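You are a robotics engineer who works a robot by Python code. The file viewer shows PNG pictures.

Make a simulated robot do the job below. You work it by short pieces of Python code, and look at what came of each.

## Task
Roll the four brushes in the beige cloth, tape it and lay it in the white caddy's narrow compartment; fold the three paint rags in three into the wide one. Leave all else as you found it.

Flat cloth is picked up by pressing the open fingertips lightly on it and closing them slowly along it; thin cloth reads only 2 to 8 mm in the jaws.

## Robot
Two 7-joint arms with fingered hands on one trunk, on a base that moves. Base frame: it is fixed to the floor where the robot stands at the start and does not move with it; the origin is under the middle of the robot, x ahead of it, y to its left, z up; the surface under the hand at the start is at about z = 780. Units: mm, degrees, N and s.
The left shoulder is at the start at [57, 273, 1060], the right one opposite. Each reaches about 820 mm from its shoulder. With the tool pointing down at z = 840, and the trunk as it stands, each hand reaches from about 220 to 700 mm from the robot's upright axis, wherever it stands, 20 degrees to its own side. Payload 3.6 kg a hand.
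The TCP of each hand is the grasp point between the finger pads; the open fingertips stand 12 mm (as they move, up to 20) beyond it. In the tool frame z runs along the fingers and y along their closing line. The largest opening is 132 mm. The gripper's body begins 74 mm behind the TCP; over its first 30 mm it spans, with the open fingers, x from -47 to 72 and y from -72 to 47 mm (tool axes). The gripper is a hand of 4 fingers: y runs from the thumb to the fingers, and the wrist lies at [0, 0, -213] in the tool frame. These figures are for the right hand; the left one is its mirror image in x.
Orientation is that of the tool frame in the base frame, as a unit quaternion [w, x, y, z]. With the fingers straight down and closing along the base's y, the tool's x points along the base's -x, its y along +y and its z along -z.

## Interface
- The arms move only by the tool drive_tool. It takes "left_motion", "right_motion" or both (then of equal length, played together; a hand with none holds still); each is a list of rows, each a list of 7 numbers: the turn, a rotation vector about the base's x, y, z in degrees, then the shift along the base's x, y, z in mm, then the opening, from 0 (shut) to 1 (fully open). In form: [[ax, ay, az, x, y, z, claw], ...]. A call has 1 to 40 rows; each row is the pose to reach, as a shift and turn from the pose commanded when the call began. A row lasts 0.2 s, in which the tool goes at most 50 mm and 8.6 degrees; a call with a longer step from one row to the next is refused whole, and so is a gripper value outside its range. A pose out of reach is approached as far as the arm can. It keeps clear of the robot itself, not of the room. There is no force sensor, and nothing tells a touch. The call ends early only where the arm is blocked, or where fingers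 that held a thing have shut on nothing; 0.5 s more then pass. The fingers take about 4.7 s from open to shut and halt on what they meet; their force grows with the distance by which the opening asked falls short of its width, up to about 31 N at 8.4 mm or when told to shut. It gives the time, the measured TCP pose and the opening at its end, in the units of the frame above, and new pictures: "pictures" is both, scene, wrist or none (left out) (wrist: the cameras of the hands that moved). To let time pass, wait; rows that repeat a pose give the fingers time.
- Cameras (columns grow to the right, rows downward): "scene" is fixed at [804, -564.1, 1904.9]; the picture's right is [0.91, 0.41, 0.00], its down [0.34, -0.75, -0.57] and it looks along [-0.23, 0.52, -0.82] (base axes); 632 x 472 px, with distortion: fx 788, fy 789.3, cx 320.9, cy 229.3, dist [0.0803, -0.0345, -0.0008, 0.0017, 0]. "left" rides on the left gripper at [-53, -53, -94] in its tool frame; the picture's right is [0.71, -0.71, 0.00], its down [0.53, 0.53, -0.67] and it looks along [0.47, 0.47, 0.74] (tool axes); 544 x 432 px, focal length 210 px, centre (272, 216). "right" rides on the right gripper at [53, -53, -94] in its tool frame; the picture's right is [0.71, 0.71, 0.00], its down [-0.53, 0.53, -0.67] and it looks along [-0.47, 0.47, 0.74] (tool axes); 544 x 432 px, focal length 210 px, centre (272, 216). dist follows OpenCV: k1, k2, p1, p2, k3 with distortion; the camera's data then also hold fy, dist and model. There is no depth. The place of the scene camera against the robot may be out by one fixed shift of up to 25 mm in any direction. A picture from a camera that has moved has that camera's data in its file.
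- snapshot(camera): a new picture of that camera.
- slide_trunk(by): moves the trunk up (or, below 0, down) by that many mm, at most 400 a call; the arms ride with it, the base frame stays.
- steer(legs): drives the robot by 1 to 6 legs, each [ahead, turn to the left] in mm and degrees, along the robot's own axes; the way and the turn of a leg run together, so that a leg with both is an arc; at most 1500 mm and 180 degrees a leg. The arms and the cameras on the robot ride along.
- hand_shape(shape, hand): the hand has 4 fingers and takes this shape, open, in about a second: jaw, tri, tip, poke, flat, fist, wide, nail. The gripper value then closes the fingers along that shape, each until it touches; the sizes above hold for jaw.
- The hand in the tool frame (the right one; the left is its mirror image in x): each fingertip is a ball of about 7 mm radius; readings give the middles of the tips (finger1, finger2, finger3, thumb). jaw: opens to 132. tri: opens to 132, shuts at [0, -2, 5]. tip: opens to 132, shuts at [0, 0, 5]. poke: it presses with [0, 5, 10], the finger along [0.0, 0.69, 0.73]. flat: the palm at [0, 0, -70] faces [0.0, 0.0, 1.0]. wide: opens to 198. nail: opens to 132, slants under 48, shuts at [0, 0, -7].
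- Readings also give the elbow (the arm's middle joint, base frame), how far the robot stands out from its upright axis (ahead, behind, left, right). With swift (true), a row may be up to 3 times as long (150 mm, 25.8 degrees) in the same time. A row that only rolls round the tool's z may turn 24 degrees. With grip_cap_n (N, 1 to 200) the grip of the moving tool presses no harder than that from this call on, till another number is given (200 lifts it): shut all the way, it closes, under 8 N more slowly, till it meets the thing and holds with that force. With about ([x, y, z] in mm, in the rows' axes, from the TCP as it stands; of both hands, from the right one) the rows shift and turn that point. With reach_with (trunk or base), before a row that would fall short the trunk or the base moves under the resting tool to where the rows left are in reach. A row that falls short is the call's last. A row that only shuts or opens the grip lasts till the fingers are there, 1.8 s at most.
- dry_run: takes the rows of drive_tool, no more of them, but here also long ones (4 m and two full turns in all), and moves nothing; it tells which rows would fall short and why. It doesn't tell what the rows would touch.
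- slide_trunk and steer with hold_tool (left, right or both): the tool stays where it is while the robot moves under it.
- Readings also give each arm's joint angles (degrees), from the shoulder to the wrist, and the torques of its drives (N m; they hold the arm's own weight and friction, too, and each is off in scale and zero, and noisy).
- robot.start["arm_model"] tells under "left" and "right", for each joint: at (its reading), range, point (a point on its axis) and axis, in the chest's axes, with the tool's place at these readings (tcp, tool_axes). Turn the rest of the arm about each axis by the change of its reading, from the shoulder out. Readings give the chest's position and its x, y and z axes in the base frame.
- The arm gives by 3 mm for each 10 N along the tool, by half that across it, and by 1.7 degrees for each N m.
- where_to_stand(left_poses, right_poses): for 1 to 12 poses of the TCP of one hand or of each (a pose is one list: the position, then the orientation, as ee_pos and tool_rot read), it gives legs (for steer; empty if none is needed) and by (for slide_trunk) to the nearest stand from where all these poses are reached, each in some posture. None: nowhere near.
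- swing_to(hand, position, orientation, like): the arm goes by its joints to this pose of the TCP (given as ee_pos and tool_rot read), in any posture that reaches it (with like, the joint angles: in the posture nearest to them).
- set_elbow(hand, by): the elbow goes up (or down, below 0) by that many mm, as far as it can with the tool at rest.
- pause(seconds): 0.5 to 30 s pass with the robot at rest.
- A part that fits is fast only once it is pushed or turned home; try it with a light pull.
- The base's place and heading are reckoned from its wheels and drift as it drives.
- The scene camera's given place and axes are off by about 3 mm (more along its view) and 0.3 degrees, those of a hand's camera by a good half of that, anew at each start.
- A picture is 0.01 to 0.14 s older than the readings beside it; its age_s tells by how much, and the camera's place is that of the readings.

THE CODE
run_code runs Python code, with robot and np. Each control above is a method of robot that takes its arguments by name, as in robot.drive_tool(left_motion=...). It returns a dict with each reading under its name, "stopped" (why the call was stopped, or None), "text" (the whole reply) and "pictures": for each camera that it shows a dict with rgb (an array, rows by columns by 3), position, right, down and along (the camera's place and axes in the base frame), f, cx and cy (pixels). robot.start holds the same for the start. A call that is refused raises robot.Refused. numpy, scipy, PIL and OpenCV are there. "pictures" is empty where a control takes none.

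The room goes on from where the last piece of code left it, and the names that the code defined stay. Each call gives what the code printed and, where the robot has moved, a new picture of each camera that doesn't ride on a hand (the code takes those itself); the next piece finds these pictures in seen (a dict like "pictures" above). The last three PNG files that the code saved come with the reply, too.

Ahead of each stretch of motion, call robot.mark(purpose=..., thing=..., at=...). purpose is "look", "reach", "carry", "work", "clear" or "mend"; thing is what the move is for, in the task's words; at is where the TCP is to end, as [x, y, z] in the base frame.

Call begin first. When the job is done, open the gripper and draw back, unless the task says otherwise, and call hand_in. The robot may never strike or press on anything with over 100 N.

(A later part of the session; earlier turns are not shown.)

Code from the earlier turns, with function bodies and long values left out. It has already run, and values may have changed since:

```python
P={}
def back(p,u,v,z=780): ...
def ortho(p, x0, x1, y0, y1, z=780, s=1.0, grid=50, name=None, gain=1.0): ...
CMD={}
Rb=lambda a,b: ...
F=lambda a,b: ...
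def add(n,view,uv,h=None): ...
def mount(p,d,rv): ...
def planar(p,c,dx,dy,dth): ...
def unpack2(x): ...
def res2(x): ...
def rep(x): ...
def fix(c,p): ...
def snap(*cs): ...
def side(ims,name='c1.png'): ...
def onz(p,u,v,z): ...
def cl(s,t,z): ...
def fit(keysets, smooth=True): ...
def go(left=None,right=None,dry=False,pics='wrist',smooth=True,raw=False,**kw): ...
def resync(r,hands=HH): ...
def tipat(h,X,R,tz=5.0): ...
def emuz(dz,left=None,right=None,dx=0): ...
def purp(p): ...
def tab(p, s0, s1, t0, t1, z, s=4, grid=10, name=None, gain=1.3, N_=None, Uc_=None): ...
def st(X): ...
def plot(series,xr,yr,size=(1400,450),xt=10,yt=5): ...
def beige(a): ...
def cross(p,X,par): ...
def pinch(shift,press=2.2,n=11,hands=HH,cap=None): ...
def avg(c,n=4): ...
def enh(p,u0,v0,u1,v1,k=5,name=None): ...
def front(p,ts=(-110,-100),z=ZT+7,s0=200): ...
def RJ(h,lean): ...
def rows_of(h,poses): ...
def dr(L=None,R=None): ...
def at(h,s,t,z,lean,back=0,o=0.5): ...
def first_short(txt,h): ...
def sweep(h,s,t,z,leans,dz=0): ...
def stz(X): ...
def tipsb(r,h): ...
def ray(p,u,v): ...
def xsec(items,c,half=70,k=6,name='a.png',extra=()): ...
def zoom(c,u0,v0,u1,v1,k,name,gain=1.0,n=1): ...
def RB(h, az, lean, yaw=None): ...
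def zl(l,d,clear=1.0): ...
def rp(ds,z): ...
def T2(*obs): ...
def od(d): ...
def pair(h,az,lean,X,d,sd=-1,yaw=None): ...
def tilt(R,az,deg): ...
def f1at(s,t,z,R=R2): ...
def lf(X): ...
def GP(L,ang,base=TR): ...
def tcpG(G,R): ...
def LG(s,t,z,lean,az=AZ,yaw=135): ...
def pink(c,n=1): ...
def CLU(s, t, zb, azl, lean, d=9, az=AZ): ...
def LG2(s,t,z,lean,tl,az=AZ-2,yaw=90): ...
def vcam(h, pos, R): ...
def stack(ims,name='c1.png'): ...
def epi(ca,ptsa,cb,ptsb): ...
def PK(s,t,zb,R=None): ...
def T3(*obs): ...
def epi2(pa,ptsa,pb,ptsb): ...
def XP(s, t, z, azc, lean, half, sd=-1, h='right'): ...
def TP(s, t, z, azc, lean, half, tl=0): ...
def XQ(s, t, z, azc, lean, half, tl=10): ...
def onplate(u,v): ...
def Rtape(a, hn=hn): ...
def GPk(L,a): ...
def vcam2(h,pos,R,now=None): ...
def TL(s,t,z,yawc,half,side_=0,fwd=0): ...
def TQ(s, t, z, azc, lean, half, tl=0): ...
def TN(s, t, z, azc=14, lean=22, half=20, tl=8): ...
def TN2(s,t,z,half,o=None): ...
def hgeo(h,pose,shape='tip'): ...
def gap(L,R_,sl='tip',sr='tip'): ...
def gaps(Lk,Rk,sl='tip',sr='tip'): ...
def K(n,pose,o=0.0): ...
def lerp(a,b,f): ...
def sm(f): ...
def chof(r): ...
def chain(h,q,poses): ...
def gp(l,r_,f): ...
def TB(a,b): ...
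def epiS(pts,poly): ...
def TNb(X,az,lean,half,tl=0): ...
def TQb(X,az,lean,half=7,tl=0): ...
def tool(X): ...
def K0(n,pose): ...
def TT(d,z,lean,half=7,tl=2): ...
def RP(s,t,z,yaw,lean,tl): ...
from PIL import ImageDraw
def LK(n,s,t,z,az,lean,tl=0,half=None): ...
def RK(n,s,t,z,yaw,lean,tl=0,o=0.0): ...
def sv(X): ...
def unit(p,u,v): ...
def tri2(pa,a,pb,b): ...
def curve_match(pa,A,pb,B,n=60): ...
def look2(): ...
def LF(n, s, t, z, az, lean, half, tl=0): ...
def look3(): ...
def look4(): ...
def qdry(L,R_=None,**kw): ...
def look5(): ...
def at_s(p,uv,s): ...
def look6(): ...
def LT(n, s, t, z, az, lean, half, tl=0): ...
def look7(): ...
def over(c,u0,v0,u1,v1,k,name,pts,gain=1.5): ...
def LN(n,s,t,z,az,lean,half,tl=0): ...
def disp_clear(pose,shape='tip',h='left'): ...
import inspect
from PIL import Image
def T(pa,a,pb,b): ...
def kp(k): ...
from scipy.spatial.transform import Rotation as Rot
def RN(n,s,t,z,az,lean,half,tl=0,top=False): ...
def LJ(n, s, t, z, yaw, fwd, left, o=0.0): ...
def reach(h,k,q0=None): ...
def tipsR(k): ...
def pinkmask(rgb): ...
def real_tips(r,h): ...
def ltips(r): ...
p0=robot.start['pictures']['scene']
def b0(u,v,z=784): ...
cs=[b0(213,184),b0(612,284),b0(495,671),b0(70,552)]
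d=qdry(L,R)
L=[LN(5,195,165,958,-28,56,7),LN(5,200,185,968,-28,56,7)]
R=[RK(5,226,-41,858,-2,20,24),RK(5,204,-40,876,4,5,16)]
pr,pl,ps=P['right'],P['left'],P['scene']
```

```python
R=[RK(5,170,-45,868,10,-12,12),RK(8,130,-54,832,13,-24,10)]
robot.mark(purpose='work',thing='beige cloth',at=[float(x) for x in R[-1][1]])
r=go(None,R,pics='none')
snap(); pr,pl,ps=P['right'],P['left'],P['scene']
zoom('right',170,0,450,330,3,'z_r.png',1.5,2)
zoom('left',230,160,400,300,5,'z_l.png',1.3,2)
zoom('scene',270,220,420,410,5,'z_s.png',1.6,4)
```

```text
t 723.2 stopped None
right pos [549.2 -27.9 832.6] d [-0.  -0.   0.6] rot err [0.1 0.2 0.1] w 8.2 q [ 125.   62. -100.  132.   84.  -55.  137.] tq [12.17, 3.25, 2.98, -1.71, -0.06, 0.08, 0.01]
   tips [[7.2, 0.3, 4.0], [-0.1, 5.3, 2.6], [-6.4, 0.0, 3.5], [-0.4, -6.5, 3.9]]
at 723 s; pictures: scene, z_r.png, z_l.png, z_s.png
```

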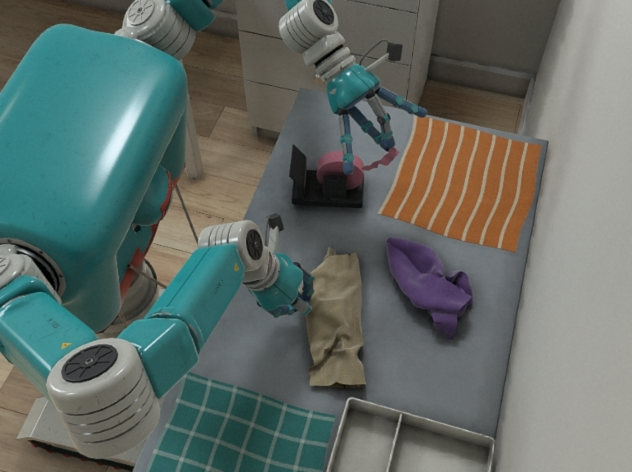

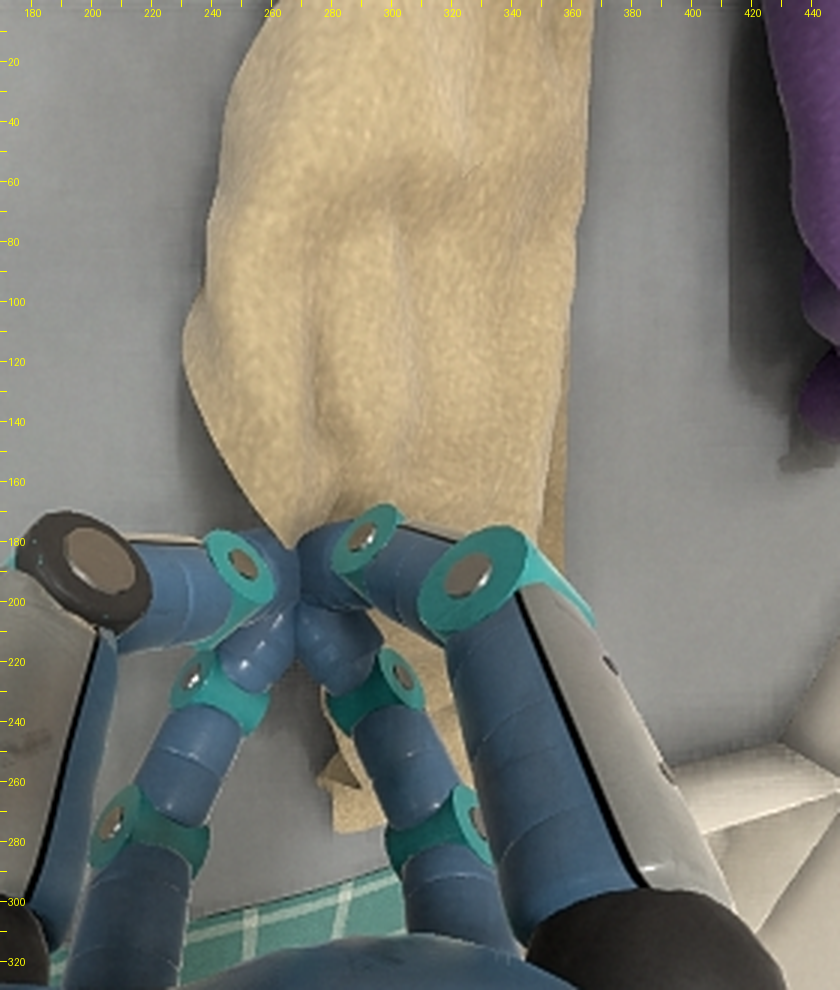

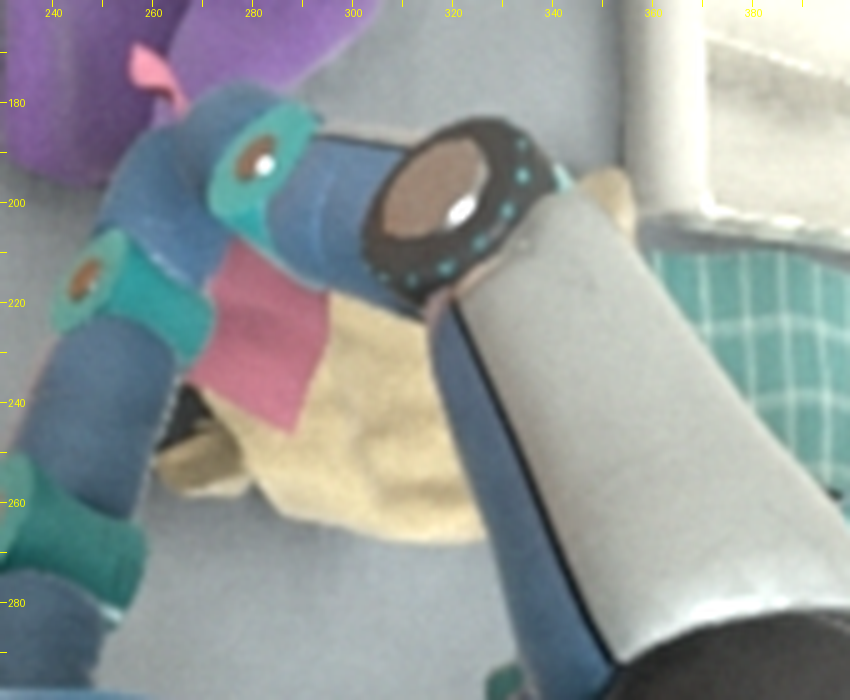

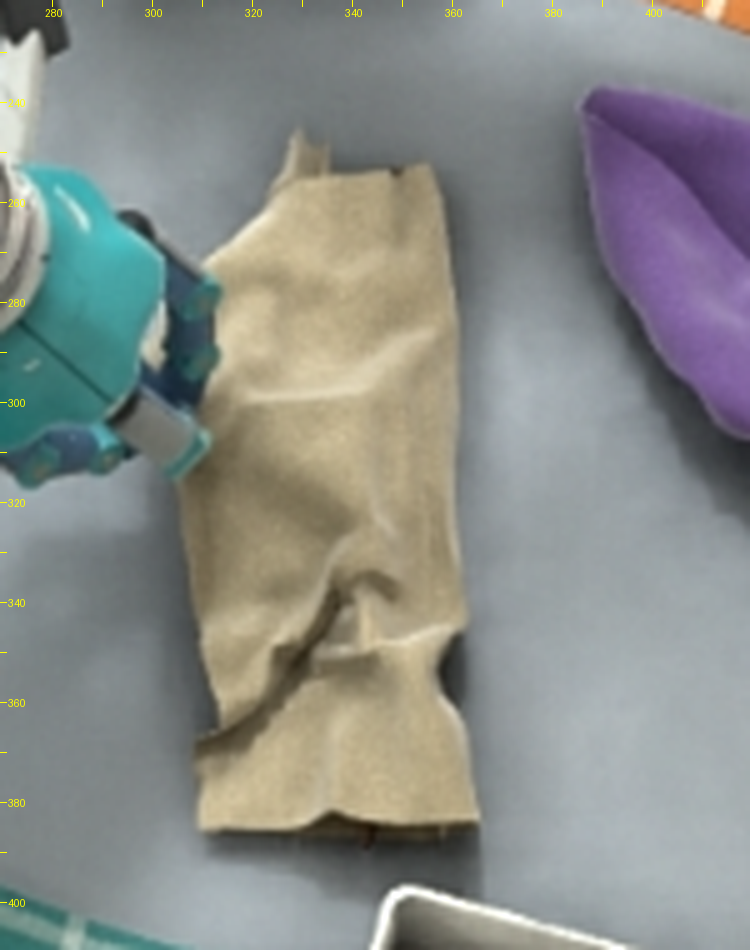

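```python
R=[RK(4,120,-56,810,13,-24,10),RK(3,120,-56,810,13,-24,10,0.14),RK(3,117,-57,832,13,-20,10,0.14),RK(6,172,-36,850,13,0,14,0.06)]
d=qdry(None,R); print(d[:100])
if d.startswith('every'):
    robot.mark(purpose='work',thing='beige cloth',at=[float(x) for x in R[-1][1]])
    r=go(None,R,pics='none')
    snap(); pr,pl,ps=P['right'],P['left'],P['scene']
    zoom('right',130,0,430,330,3,'z_r.png',1.3,2)
    zoom('left',230,160,400,300,5,'z_l.png',1.3,2)
    zoom('scene',270,220,420,410,5,'z_s.png',1.6,4)
```

```text
every row is in reach
right fingertips at the last pose, as now bent (base frame): [[592.0, 2.0, 848
t 727.3 stopped None
right pos [588.8  -5.4 850.5] d [-0.1 -0.1  0.5] rot err [0.2 0.2 0.2] w 8.2 q [118.  54. -94. 100. 122. -68.  99.] tq [16.31, 4.66, 3.56, -1.44, 0.0, 0.19, 0.07]
   tips [[10.4, -0.2, 5.3], [0.5, 10.9, 4.9], [-11.0, 0.0, 6.1], [0.4, -10.8, 5.0]]
at 729 s; pictures: scene, z_r.png, z_l.png, z_s.png
```

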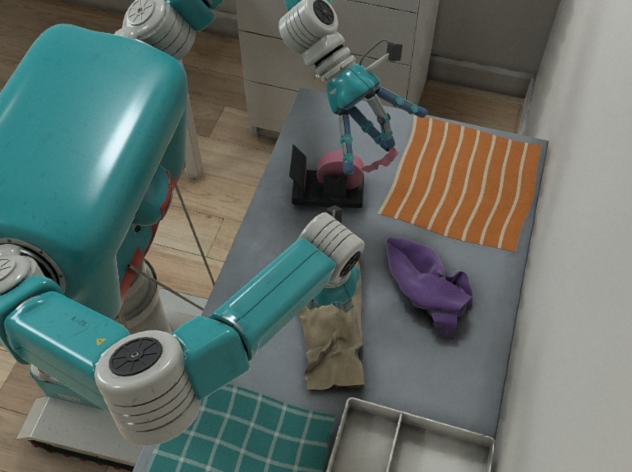

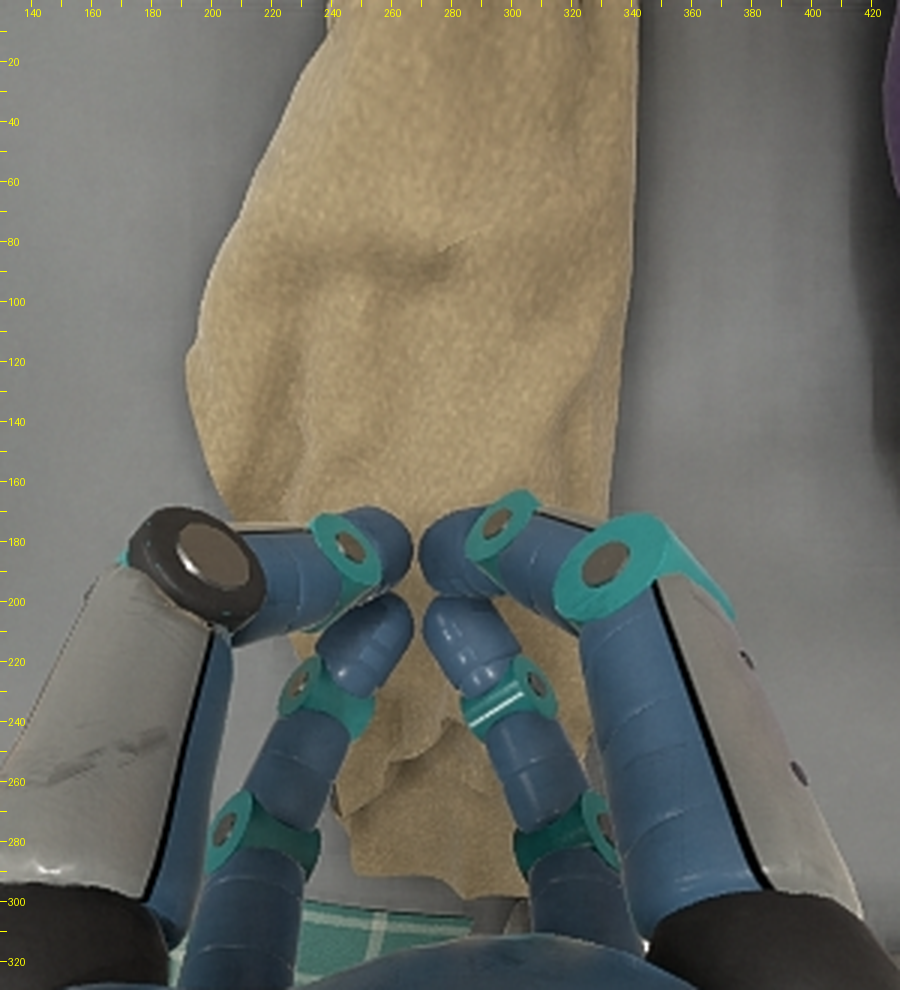

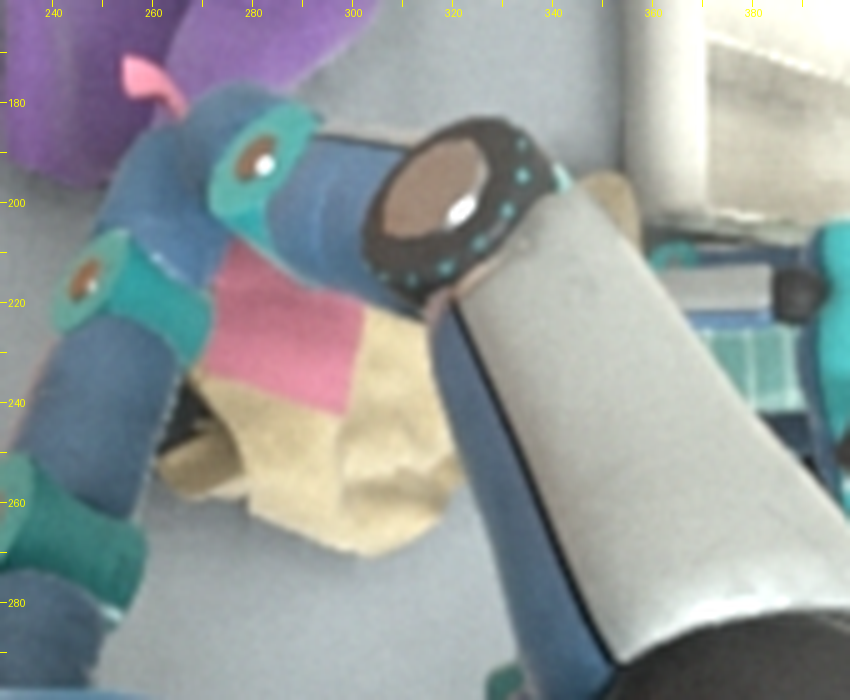

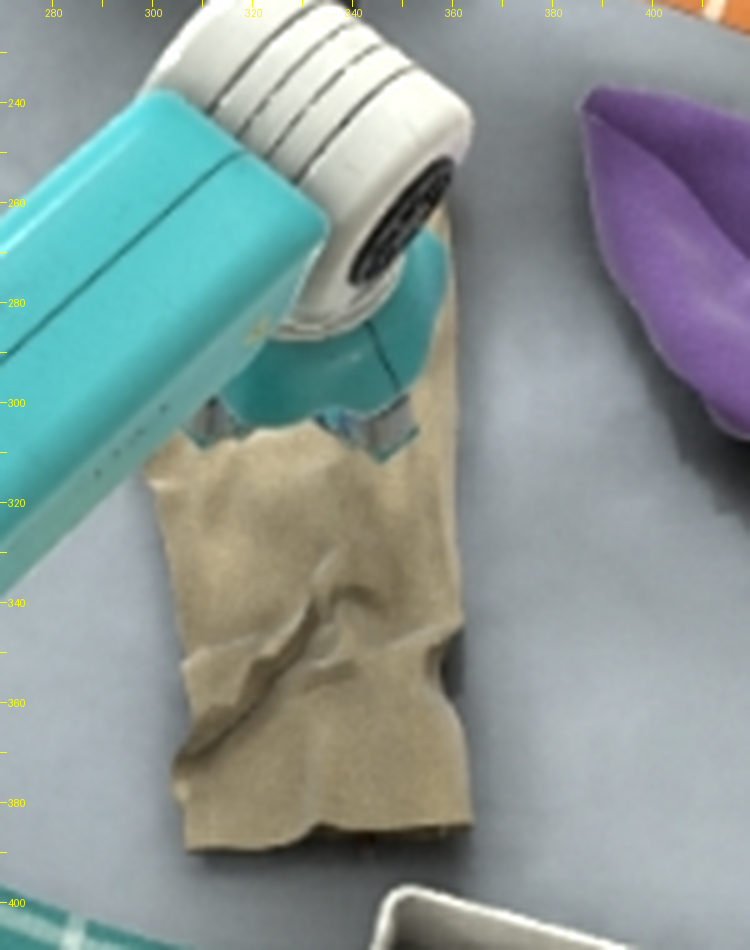

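```python
ps_a=P['scene']
R=[RK(4,178,-40,824,14,0,4,0.06),RK(3,178,-40,812,14,0,2,0.06)]
robot.mark(purpose='work',thing='beige cloth',at=[float(x) for x in cl(217,-30,812)])
r=go(None,R,pics='none')
snap(); pr_a=P['right']
zoom('right',130,0,430,330,3,'z_r.png',1.3,2)
```

```text
t 731.1 stopped None
right pos [595.8  -8.6 812.1] d [0.5 0.  0.1] rot err [ 0.1  0.  -0.2] w 8.2 q [120.  46. -99.  98. 115. -71. 103.] tq [16.23, 4.58, 3.26, -1.01, 0.02, 0.11, 0.06]
   tips [[10.4, -0.2, 5.3], [0.5, 10.9, 4.9], [-11.0, 0.0, 6.1], [0.4, -10.8, 5.0]]
at 731 s; pictures: scene, z_r.png
```

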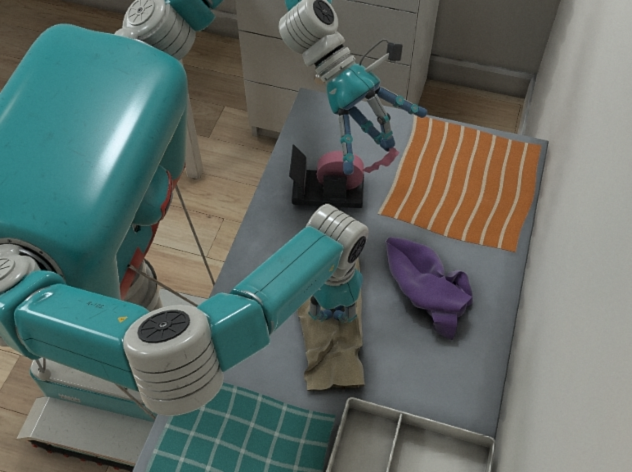

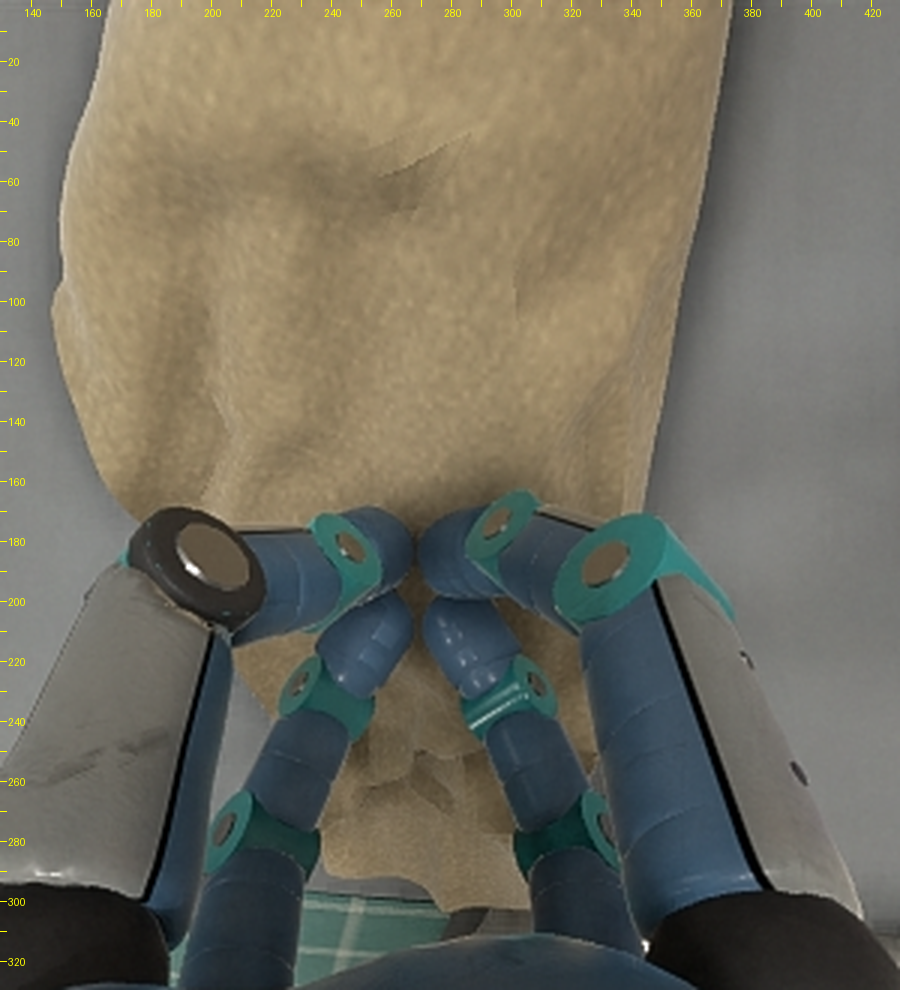

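```python
R=[RK(2,178,-40,807.5,14,0,2,0.06)]
r=go(None,R,pics='none')
```

```text
t 731.8 stopped None
right pos [596.3  -8.4 807.9] d [1.  0.2 0.4] rot err [ 0.2  0.1 -0.1] w 8.2 q [119.  46. -99.  98. 115. -71. 103.] tq [16.07, 4.5, 3.65, -1.19, 0.02, 0.14, 0.09]
   tips [[10.4, -0.2, 5.3], [0.5, 10.9, 4.9], [-11.0, 0.0, 6.1], [0.4, -10.8, 5.0]]
at 732 s; pictures: scene
```

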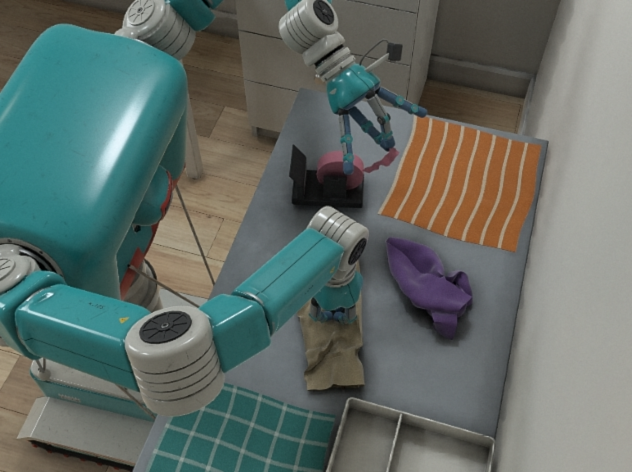

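```python
r=go(None,[RK(2,178,-40,805.3,14,0,2,0.06)],pics='none')
snap(); ps_a=P['scene']; pr_a=P['right']
r=go(None,[RK(8,202,-34,805.3,14,0,2,0.06)],pics='none')
snap(); ps_b=P['scene']; pr_b=P['right']
def two(pa,pb,box,k,name,gain=1.5):
    ims=[Image.fromarray(np.clip(p['rgb'].astype(float)*gain,0,255).astype(np.uint8)).crop(box) for p in (pa,pb)]
    w,h=ims[0].size; o=Image.new('RGB',(2*w*k+6,h*k))
    for i,im in enumerate(ims):
        im=im.resize((w*k,h*k),Image.LANCZOS); d=ImageDraw.Draw(im)
        for u in range((box[0]//20+1)*20,box[2],20): d.line([((u-box[0])*k,0),((u-box[0])*k,8)],fill='yellow'); d.text(((u-box[0])*k-8,10),str(u),fill='yellow')
        for v in range((box[1]//20+1)*20,box[3],20): d.line([(0,(v-box[1])*k),(8,(v-box[1])*k)],fill='yellow'); d.text((10,(v-box[1])*k-5),str(v),fill='yellow')
        o.paste(im,(i*(w*k+6),0))
    o.save(name)
two(ps_a,ps_b,(285,230,400,410),5,'z_s.png')
two(pr_a,pr_b,(130,0,400,330),2,'z_r.png',1.3)
```

```text
t 732.4 stopped None
right pos [595.6  -8.3 806.3] d [0.3 0.3 1. ] rot err [ 0.1  0.  -0.1] w 8.2 q [119.  46. -99.  98. 115. -71. 104.] tq [15.77, 5.36, 3.26, -1.17, -0.03, 0.07, 0.09]
   tips [[10.4, -0.2, 5.3], [0.5, 10.9, 4.9], [-11.0, 0.0, 6.1], [0.4, -10.8, 5.0]]
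t 734.9 stopped None
right pos [618.8   0.6 806.6] d [0.3 0.6 1.3] rot err [ 0.1  0.  -0.1] w 8.2 q [118.  43. -99.  91. 116. -72.  99.] tq [16.55, 5.64, 3.08, -1.27, -0.07, 0.15, 0.11]
   tips [[10.4, -0.2, 5.3], [0.5, 10.9, 4.9], [-11.0, 0.0, 6.1], [-0.6, -10.9, 6.5]]
at 735 s; pictures: scene, z_s.png, z_r.png
```

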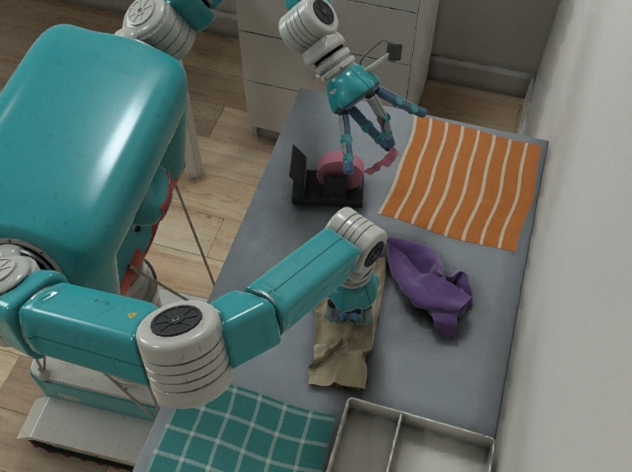

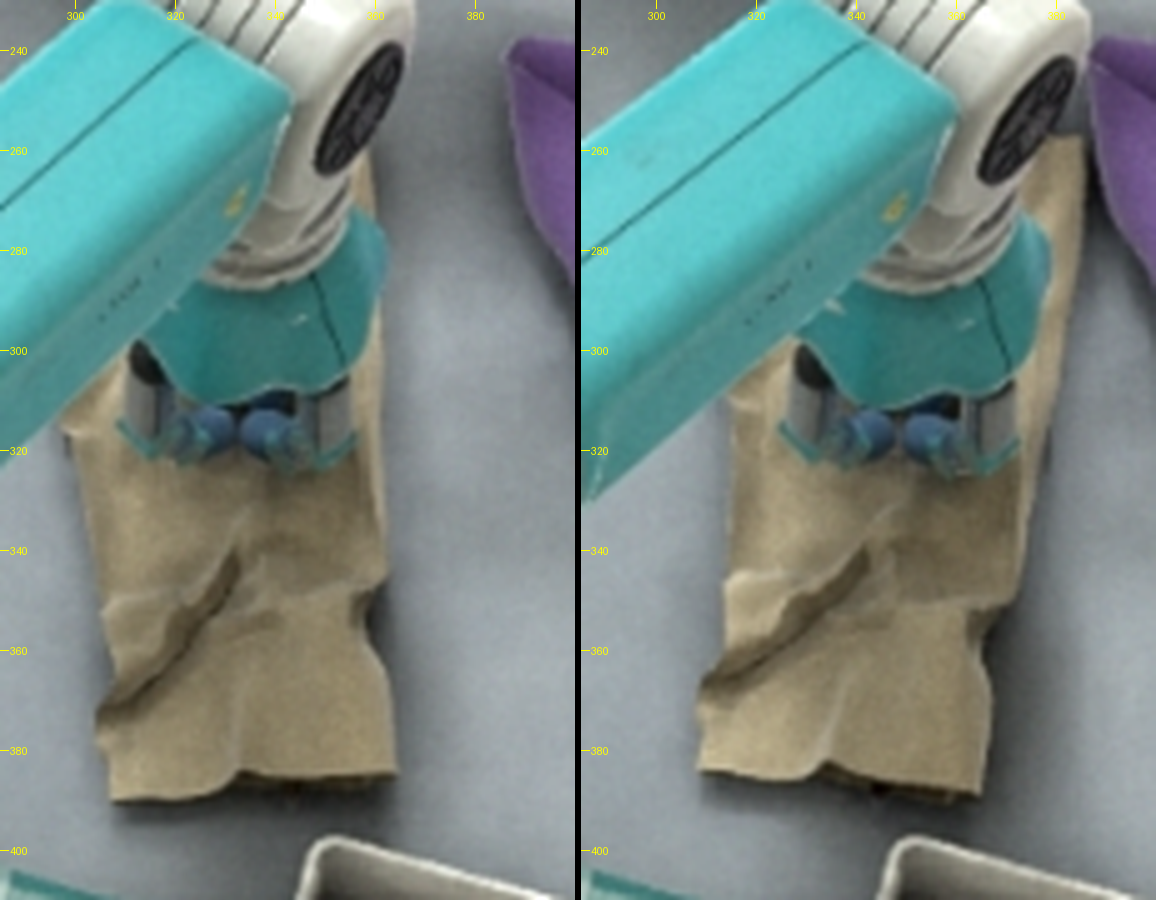

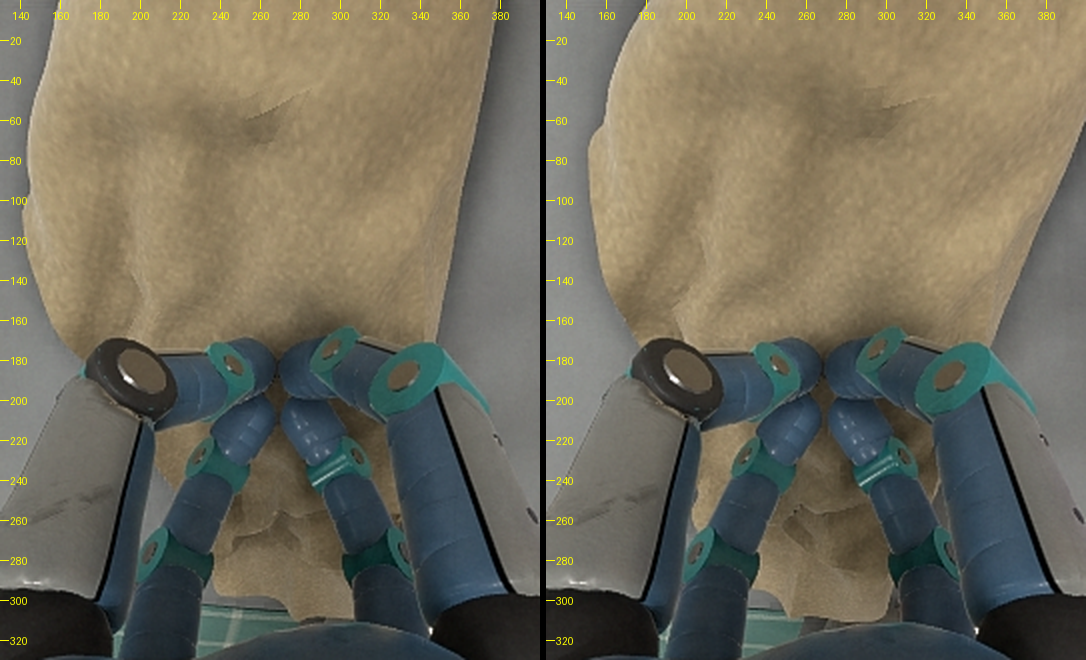

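```python
k=RN(6,205,-42,880,0,12,27)
print(reach('right',k,np.array(r['right_joint angles'])), int(gap(kp(LN(1,200,185,968,-28,56,7)),kp(RN(1,205,-42,880,0,12,73)),'tip','tip')[0]))
R=[RK(3,202,-34,832,14,0,2,0.06),(5,k[1],k[2],0.3)]
d=qdry(None,R); print(d[:60])
if d.startswith('every'):
    robot.mark(purpose='reach',thing='beige cloth',at=[float(x) for x in k[1]])
    r=go(None,R,pics='none')
    q=robot.hand_shape(shape='tip',hand='right'); CMD['right'][2]=1.0
    snap(); pr,pl,ps=P['right'],P['left'],P['scene']
    zoom('right',100,0,460,360,3,'z_r.png',1.3,2)
    zoom('left',200,140,400,300,5,'z_l.png',1.3,2)
    zoom('scene',280,220,430,410,5,'z_s.png',1.6,4)
```

```text
(0.29, [126, 48, -95, 98, 108, -76, 76]) 79
every row is in reach
right fingertips at the last pose, as 
t 740.1 stopped None
right pos [622.1  -8.  886. ] d [ 0.7 -0.3  1.1] rot err [-0.2 -0.   0.1] w 38.6 q [126.  48. -95.  98. 108. -77.  75.] tq [16.43, 3.86, 3.38, -2.12, -0.01, -0.02, 0.04]
   tips [[25.8, 0.3, 4.9], [-0.2, 26.0, 5.0], [-25.5, 1.1, 4.5], [-0.4, -26.6, 6.6]]
at 742 s; pictures: scene, z_r.png, z_l.png, z_s.png
```

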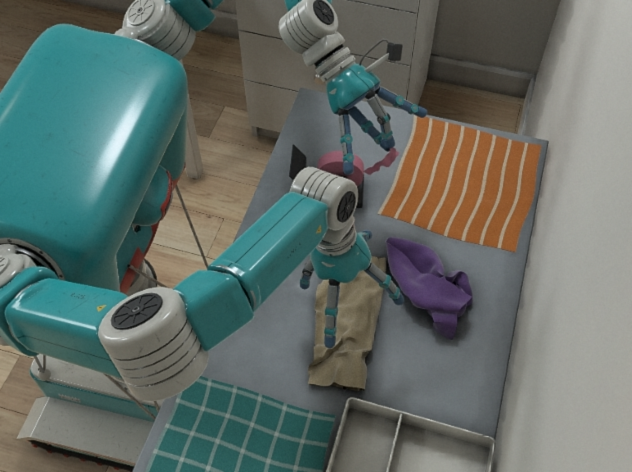

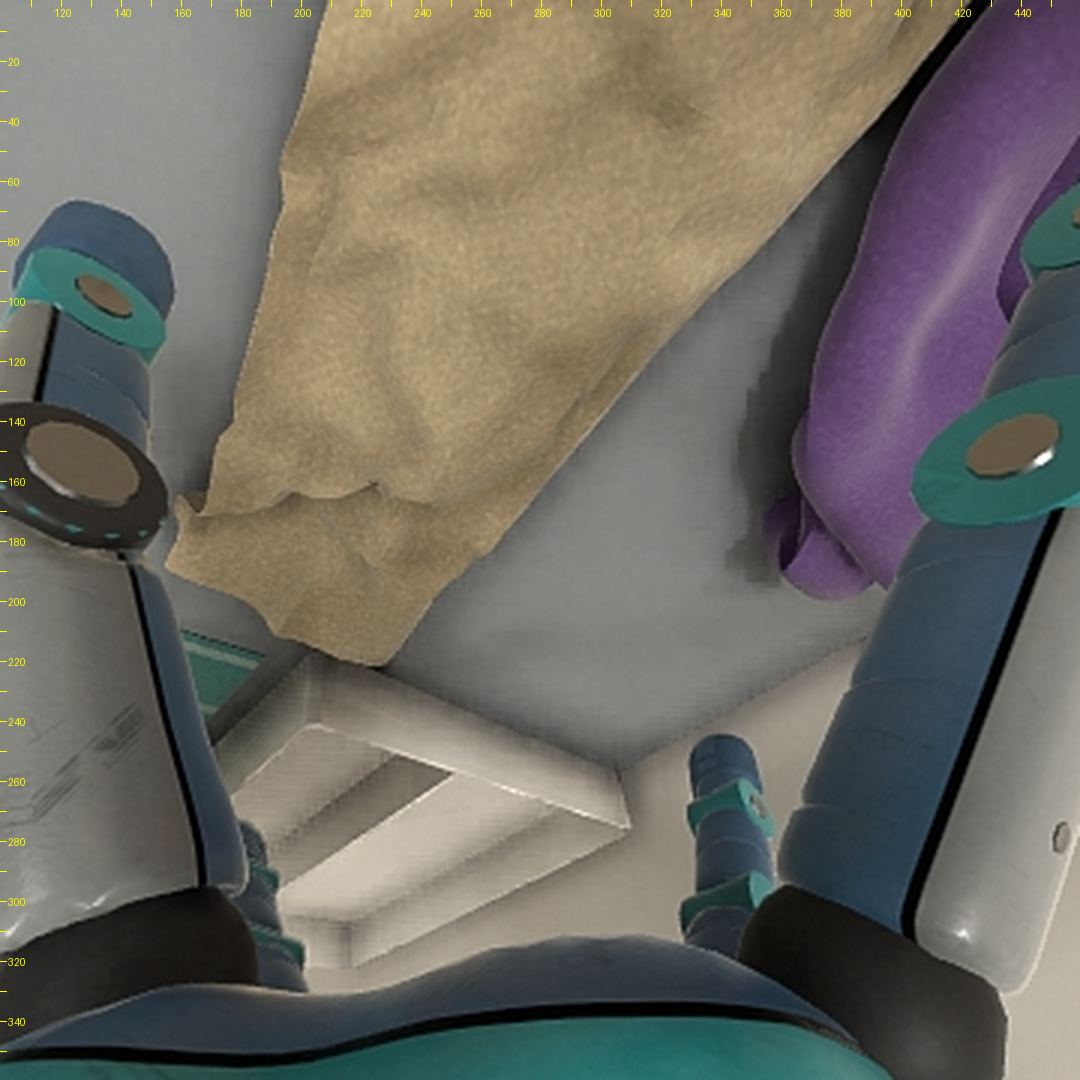

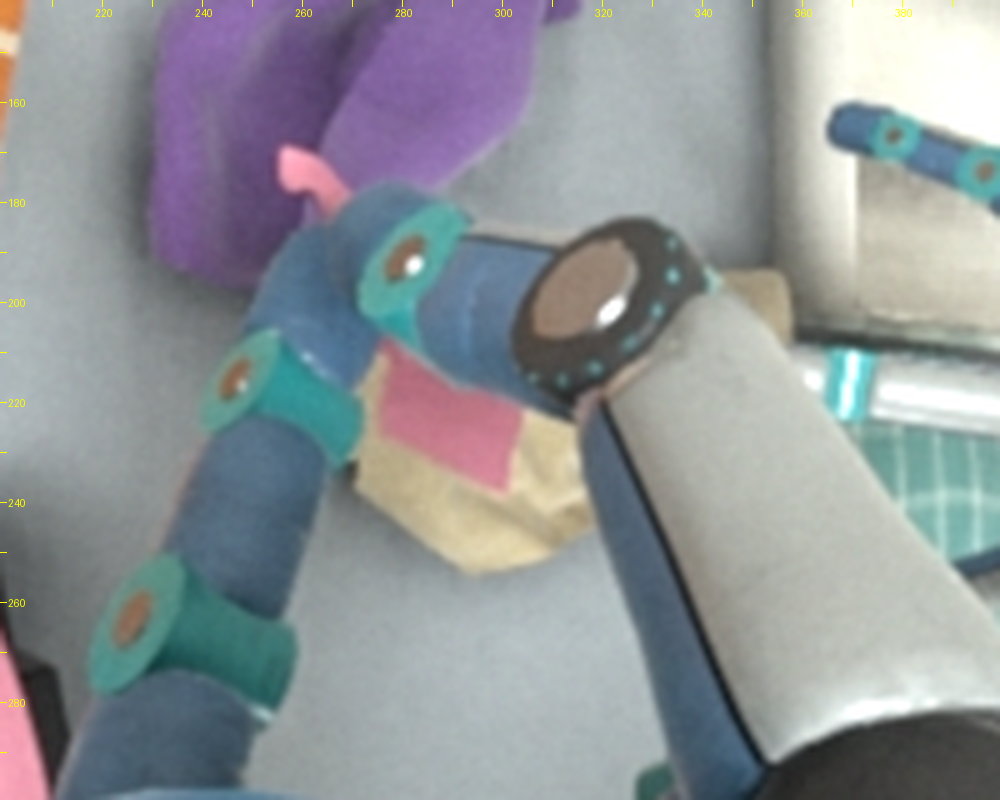

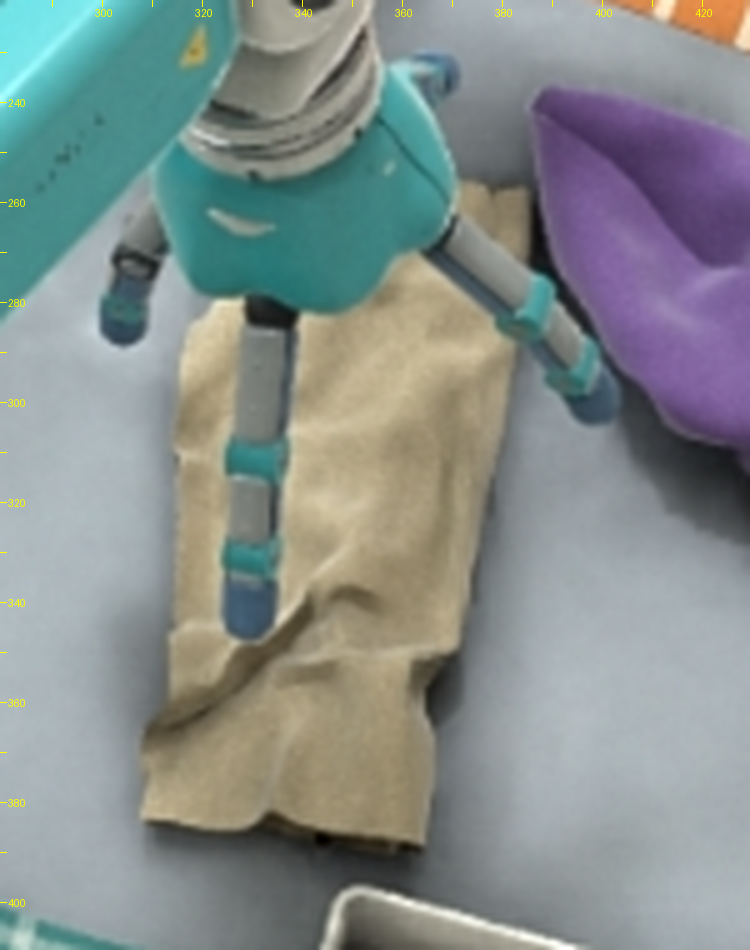

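```python
print('far',[np.round(sv(back(pr,u,v,792))).tolist() for u,v in [(422,0),(380,52),(340,95),(300,142),(262,185),(230,220)]])
print('hem',[np.round(sv(back(pr,u,v,788))).tolist() for u,v in [(206,0),(193,55),(187,95),(178,138),(168,165),(155,188)]])
print('scene far',[np.round(sv(back(ps,u,v,792))).tolist() for u,v in [(385,258),(381,300),(375,330),(371,350),(364,388)]])
print('scene hem',[np.round(sv(back(ps,u,v,788))).tolist() for u,v in [(316,286),(314,310),(314,340),(308,382)]])
print('tuft',np.round(sv(back(ps,344,387,789))))
print('shade', [np.round(sv(back(pr,u,v,797))).tolist() for u,v in [(228,85),(230,110),(240,140)]])
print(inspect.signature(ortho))
```

```text
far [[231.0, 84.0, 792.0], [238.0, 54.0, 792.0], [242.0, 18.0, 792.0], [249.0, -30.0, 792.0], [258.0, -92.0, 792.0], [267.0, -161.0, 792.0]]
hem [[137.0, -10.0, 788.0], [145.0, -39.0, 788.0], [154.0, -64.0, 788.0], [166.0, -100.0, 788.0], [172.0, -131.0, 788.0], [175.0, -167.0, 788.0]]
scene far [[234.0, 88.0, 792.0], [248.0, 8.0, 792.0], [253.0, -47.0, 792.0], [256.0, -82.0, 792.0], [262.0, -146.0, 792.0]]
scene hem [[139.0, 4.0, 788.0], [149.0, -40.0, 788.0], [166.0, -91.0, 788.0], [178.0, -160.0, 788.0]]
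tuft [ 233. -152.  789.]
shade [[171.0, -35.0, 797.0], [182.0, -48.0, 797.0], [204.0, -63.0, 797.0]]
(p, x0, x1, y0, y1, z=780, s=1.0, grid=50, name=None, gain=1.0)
at 742 s; pictures: none, as the robot has not moved
```

```python
R=[RN(8,205,-43,830,8,11,28.5),RN(4,204,-43,800,8,11,28.5),RN(2,204,-43,796.5,8,11,28.5)]
d=qdry(None,R); print(d[:260])
if d.startswith('every'):
    r=go(None,R,pics='none')
    snap(); pr,pl,ps=P['right'],P['left'],P['scene']
    zoom('right',140,40,400,300,4,'z_r.png',1.3,2)
    zoom('scene',280,220,430,410,5,'z_s.png',1.6,4)
def rtips(r):
    p=np.array(r['right_ee_pos']); R_=Rot.from_quat(np.roll(r['right_tool_rot'],-1)); return [p+R_.apply(x) for x in r['right_fingertips']]
print([np.round(sv(x),1).tolist() for x in rtips(r)])
```

```text
every row is in reach
right fingertips at the last pose, as now bent (base frame): [[595.0, 84.0, 811.0], [691.0, 9.0, 811.0], [643.0, -102.0, 811.0], [552.0, -26.0, 783.0]]
t 745.3 stopped None
right pos [620.7  -8.4 801.7] d [0.1 0.5 0.3] rot err [0.  0.2 0.1] w 42.1 q [118.  47. -98. 102. 100. -68.  72.] tq [15.63, 4.65, 3.41, -1.28, -0.12, 0.07, 0.04]
   tips [[93.8, 0.3, -7.1], [-0.2, 28.8, 4.2], [-92.6, 0.0, -6.2], [0.0, -27.8, 4.6]]
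[[188.9, 50.1, 808.9], [232.0, -38.7, 803.0], [215.2, -134.5, 807.6], [177.0, -46.3, 792.0]]
at 745 s; pictures: scene, z_r.png, z_s.png
```

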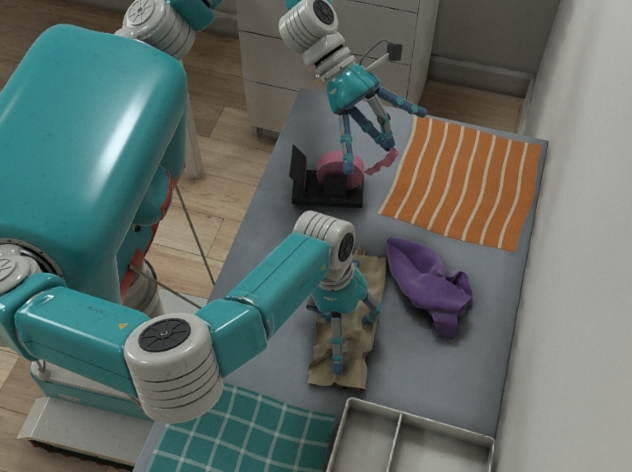

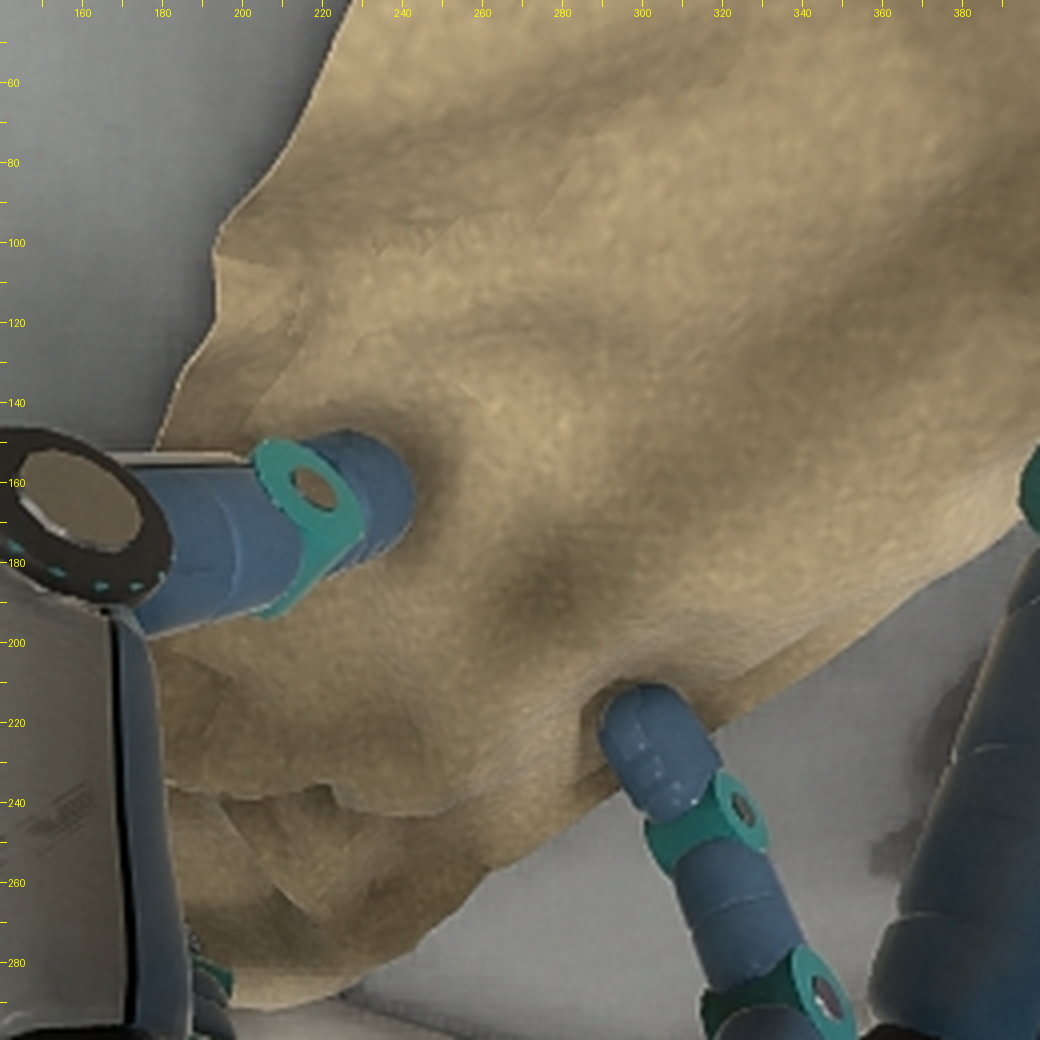

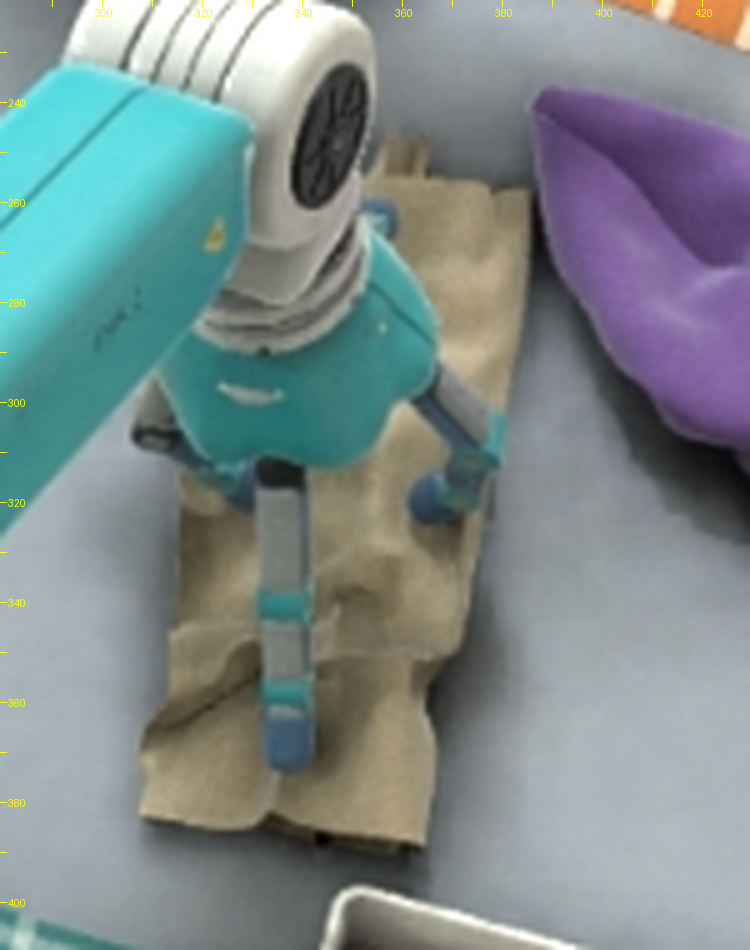

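```python
R=[RN(2,204,-43,793,8,11,28.5),RN(4,204,-43,795.3,8,11,18),RN(3,204,-43,799,8,11,10),RN(2,204,-43,802,8,11,7),RN(2,204,-43,802,8,11,7)]
robot.mark(purpose='work',thing='beige cloth',at=[float(x) for x in R[-1][1]])
r=go(None,R,pics='none',grip_cap_n=20,smooth=False)
snap(); pr,pl,ps=P['right'],P['left'],P['scene']
zoom('right',140,40,400,300,4,'z_r.png',1.3,2)
zoom('scene',280,220,430,410,5,'z_s.png',1.6,4)
tp=rtips(r); print([np.round(sv(x),1).tolist() for x in tp],np.linalg.norm(tp[1]-tp[3]))
```

```text
t 749.2 stopped None
right pos [621.5  -8.4 807.4] d [0.9 0.5 0.5] rot err [0.  0.2 0.1] w 10.5 q [118.  47. -97. 102. 101. -69.  72.] tq [16.47, 4.28, 3.51, -1.57, -0.05, 0.0, 0.06]
   tips [[80.4, -0.4, 1.0], [0.4, 7.7, 1.8], [-79.7, -0.6, 0.9], [0.6, -6.2, 1.7]]
[[192.4, 36.9, 806.5], [211.8, -41.2, 807.1], [214.9, -121.7, 806.3], [198.2, -42.9, 804.6]] 13.901798444805706
at 749 s; pictures: scene, z_r.png, z_s.png
```

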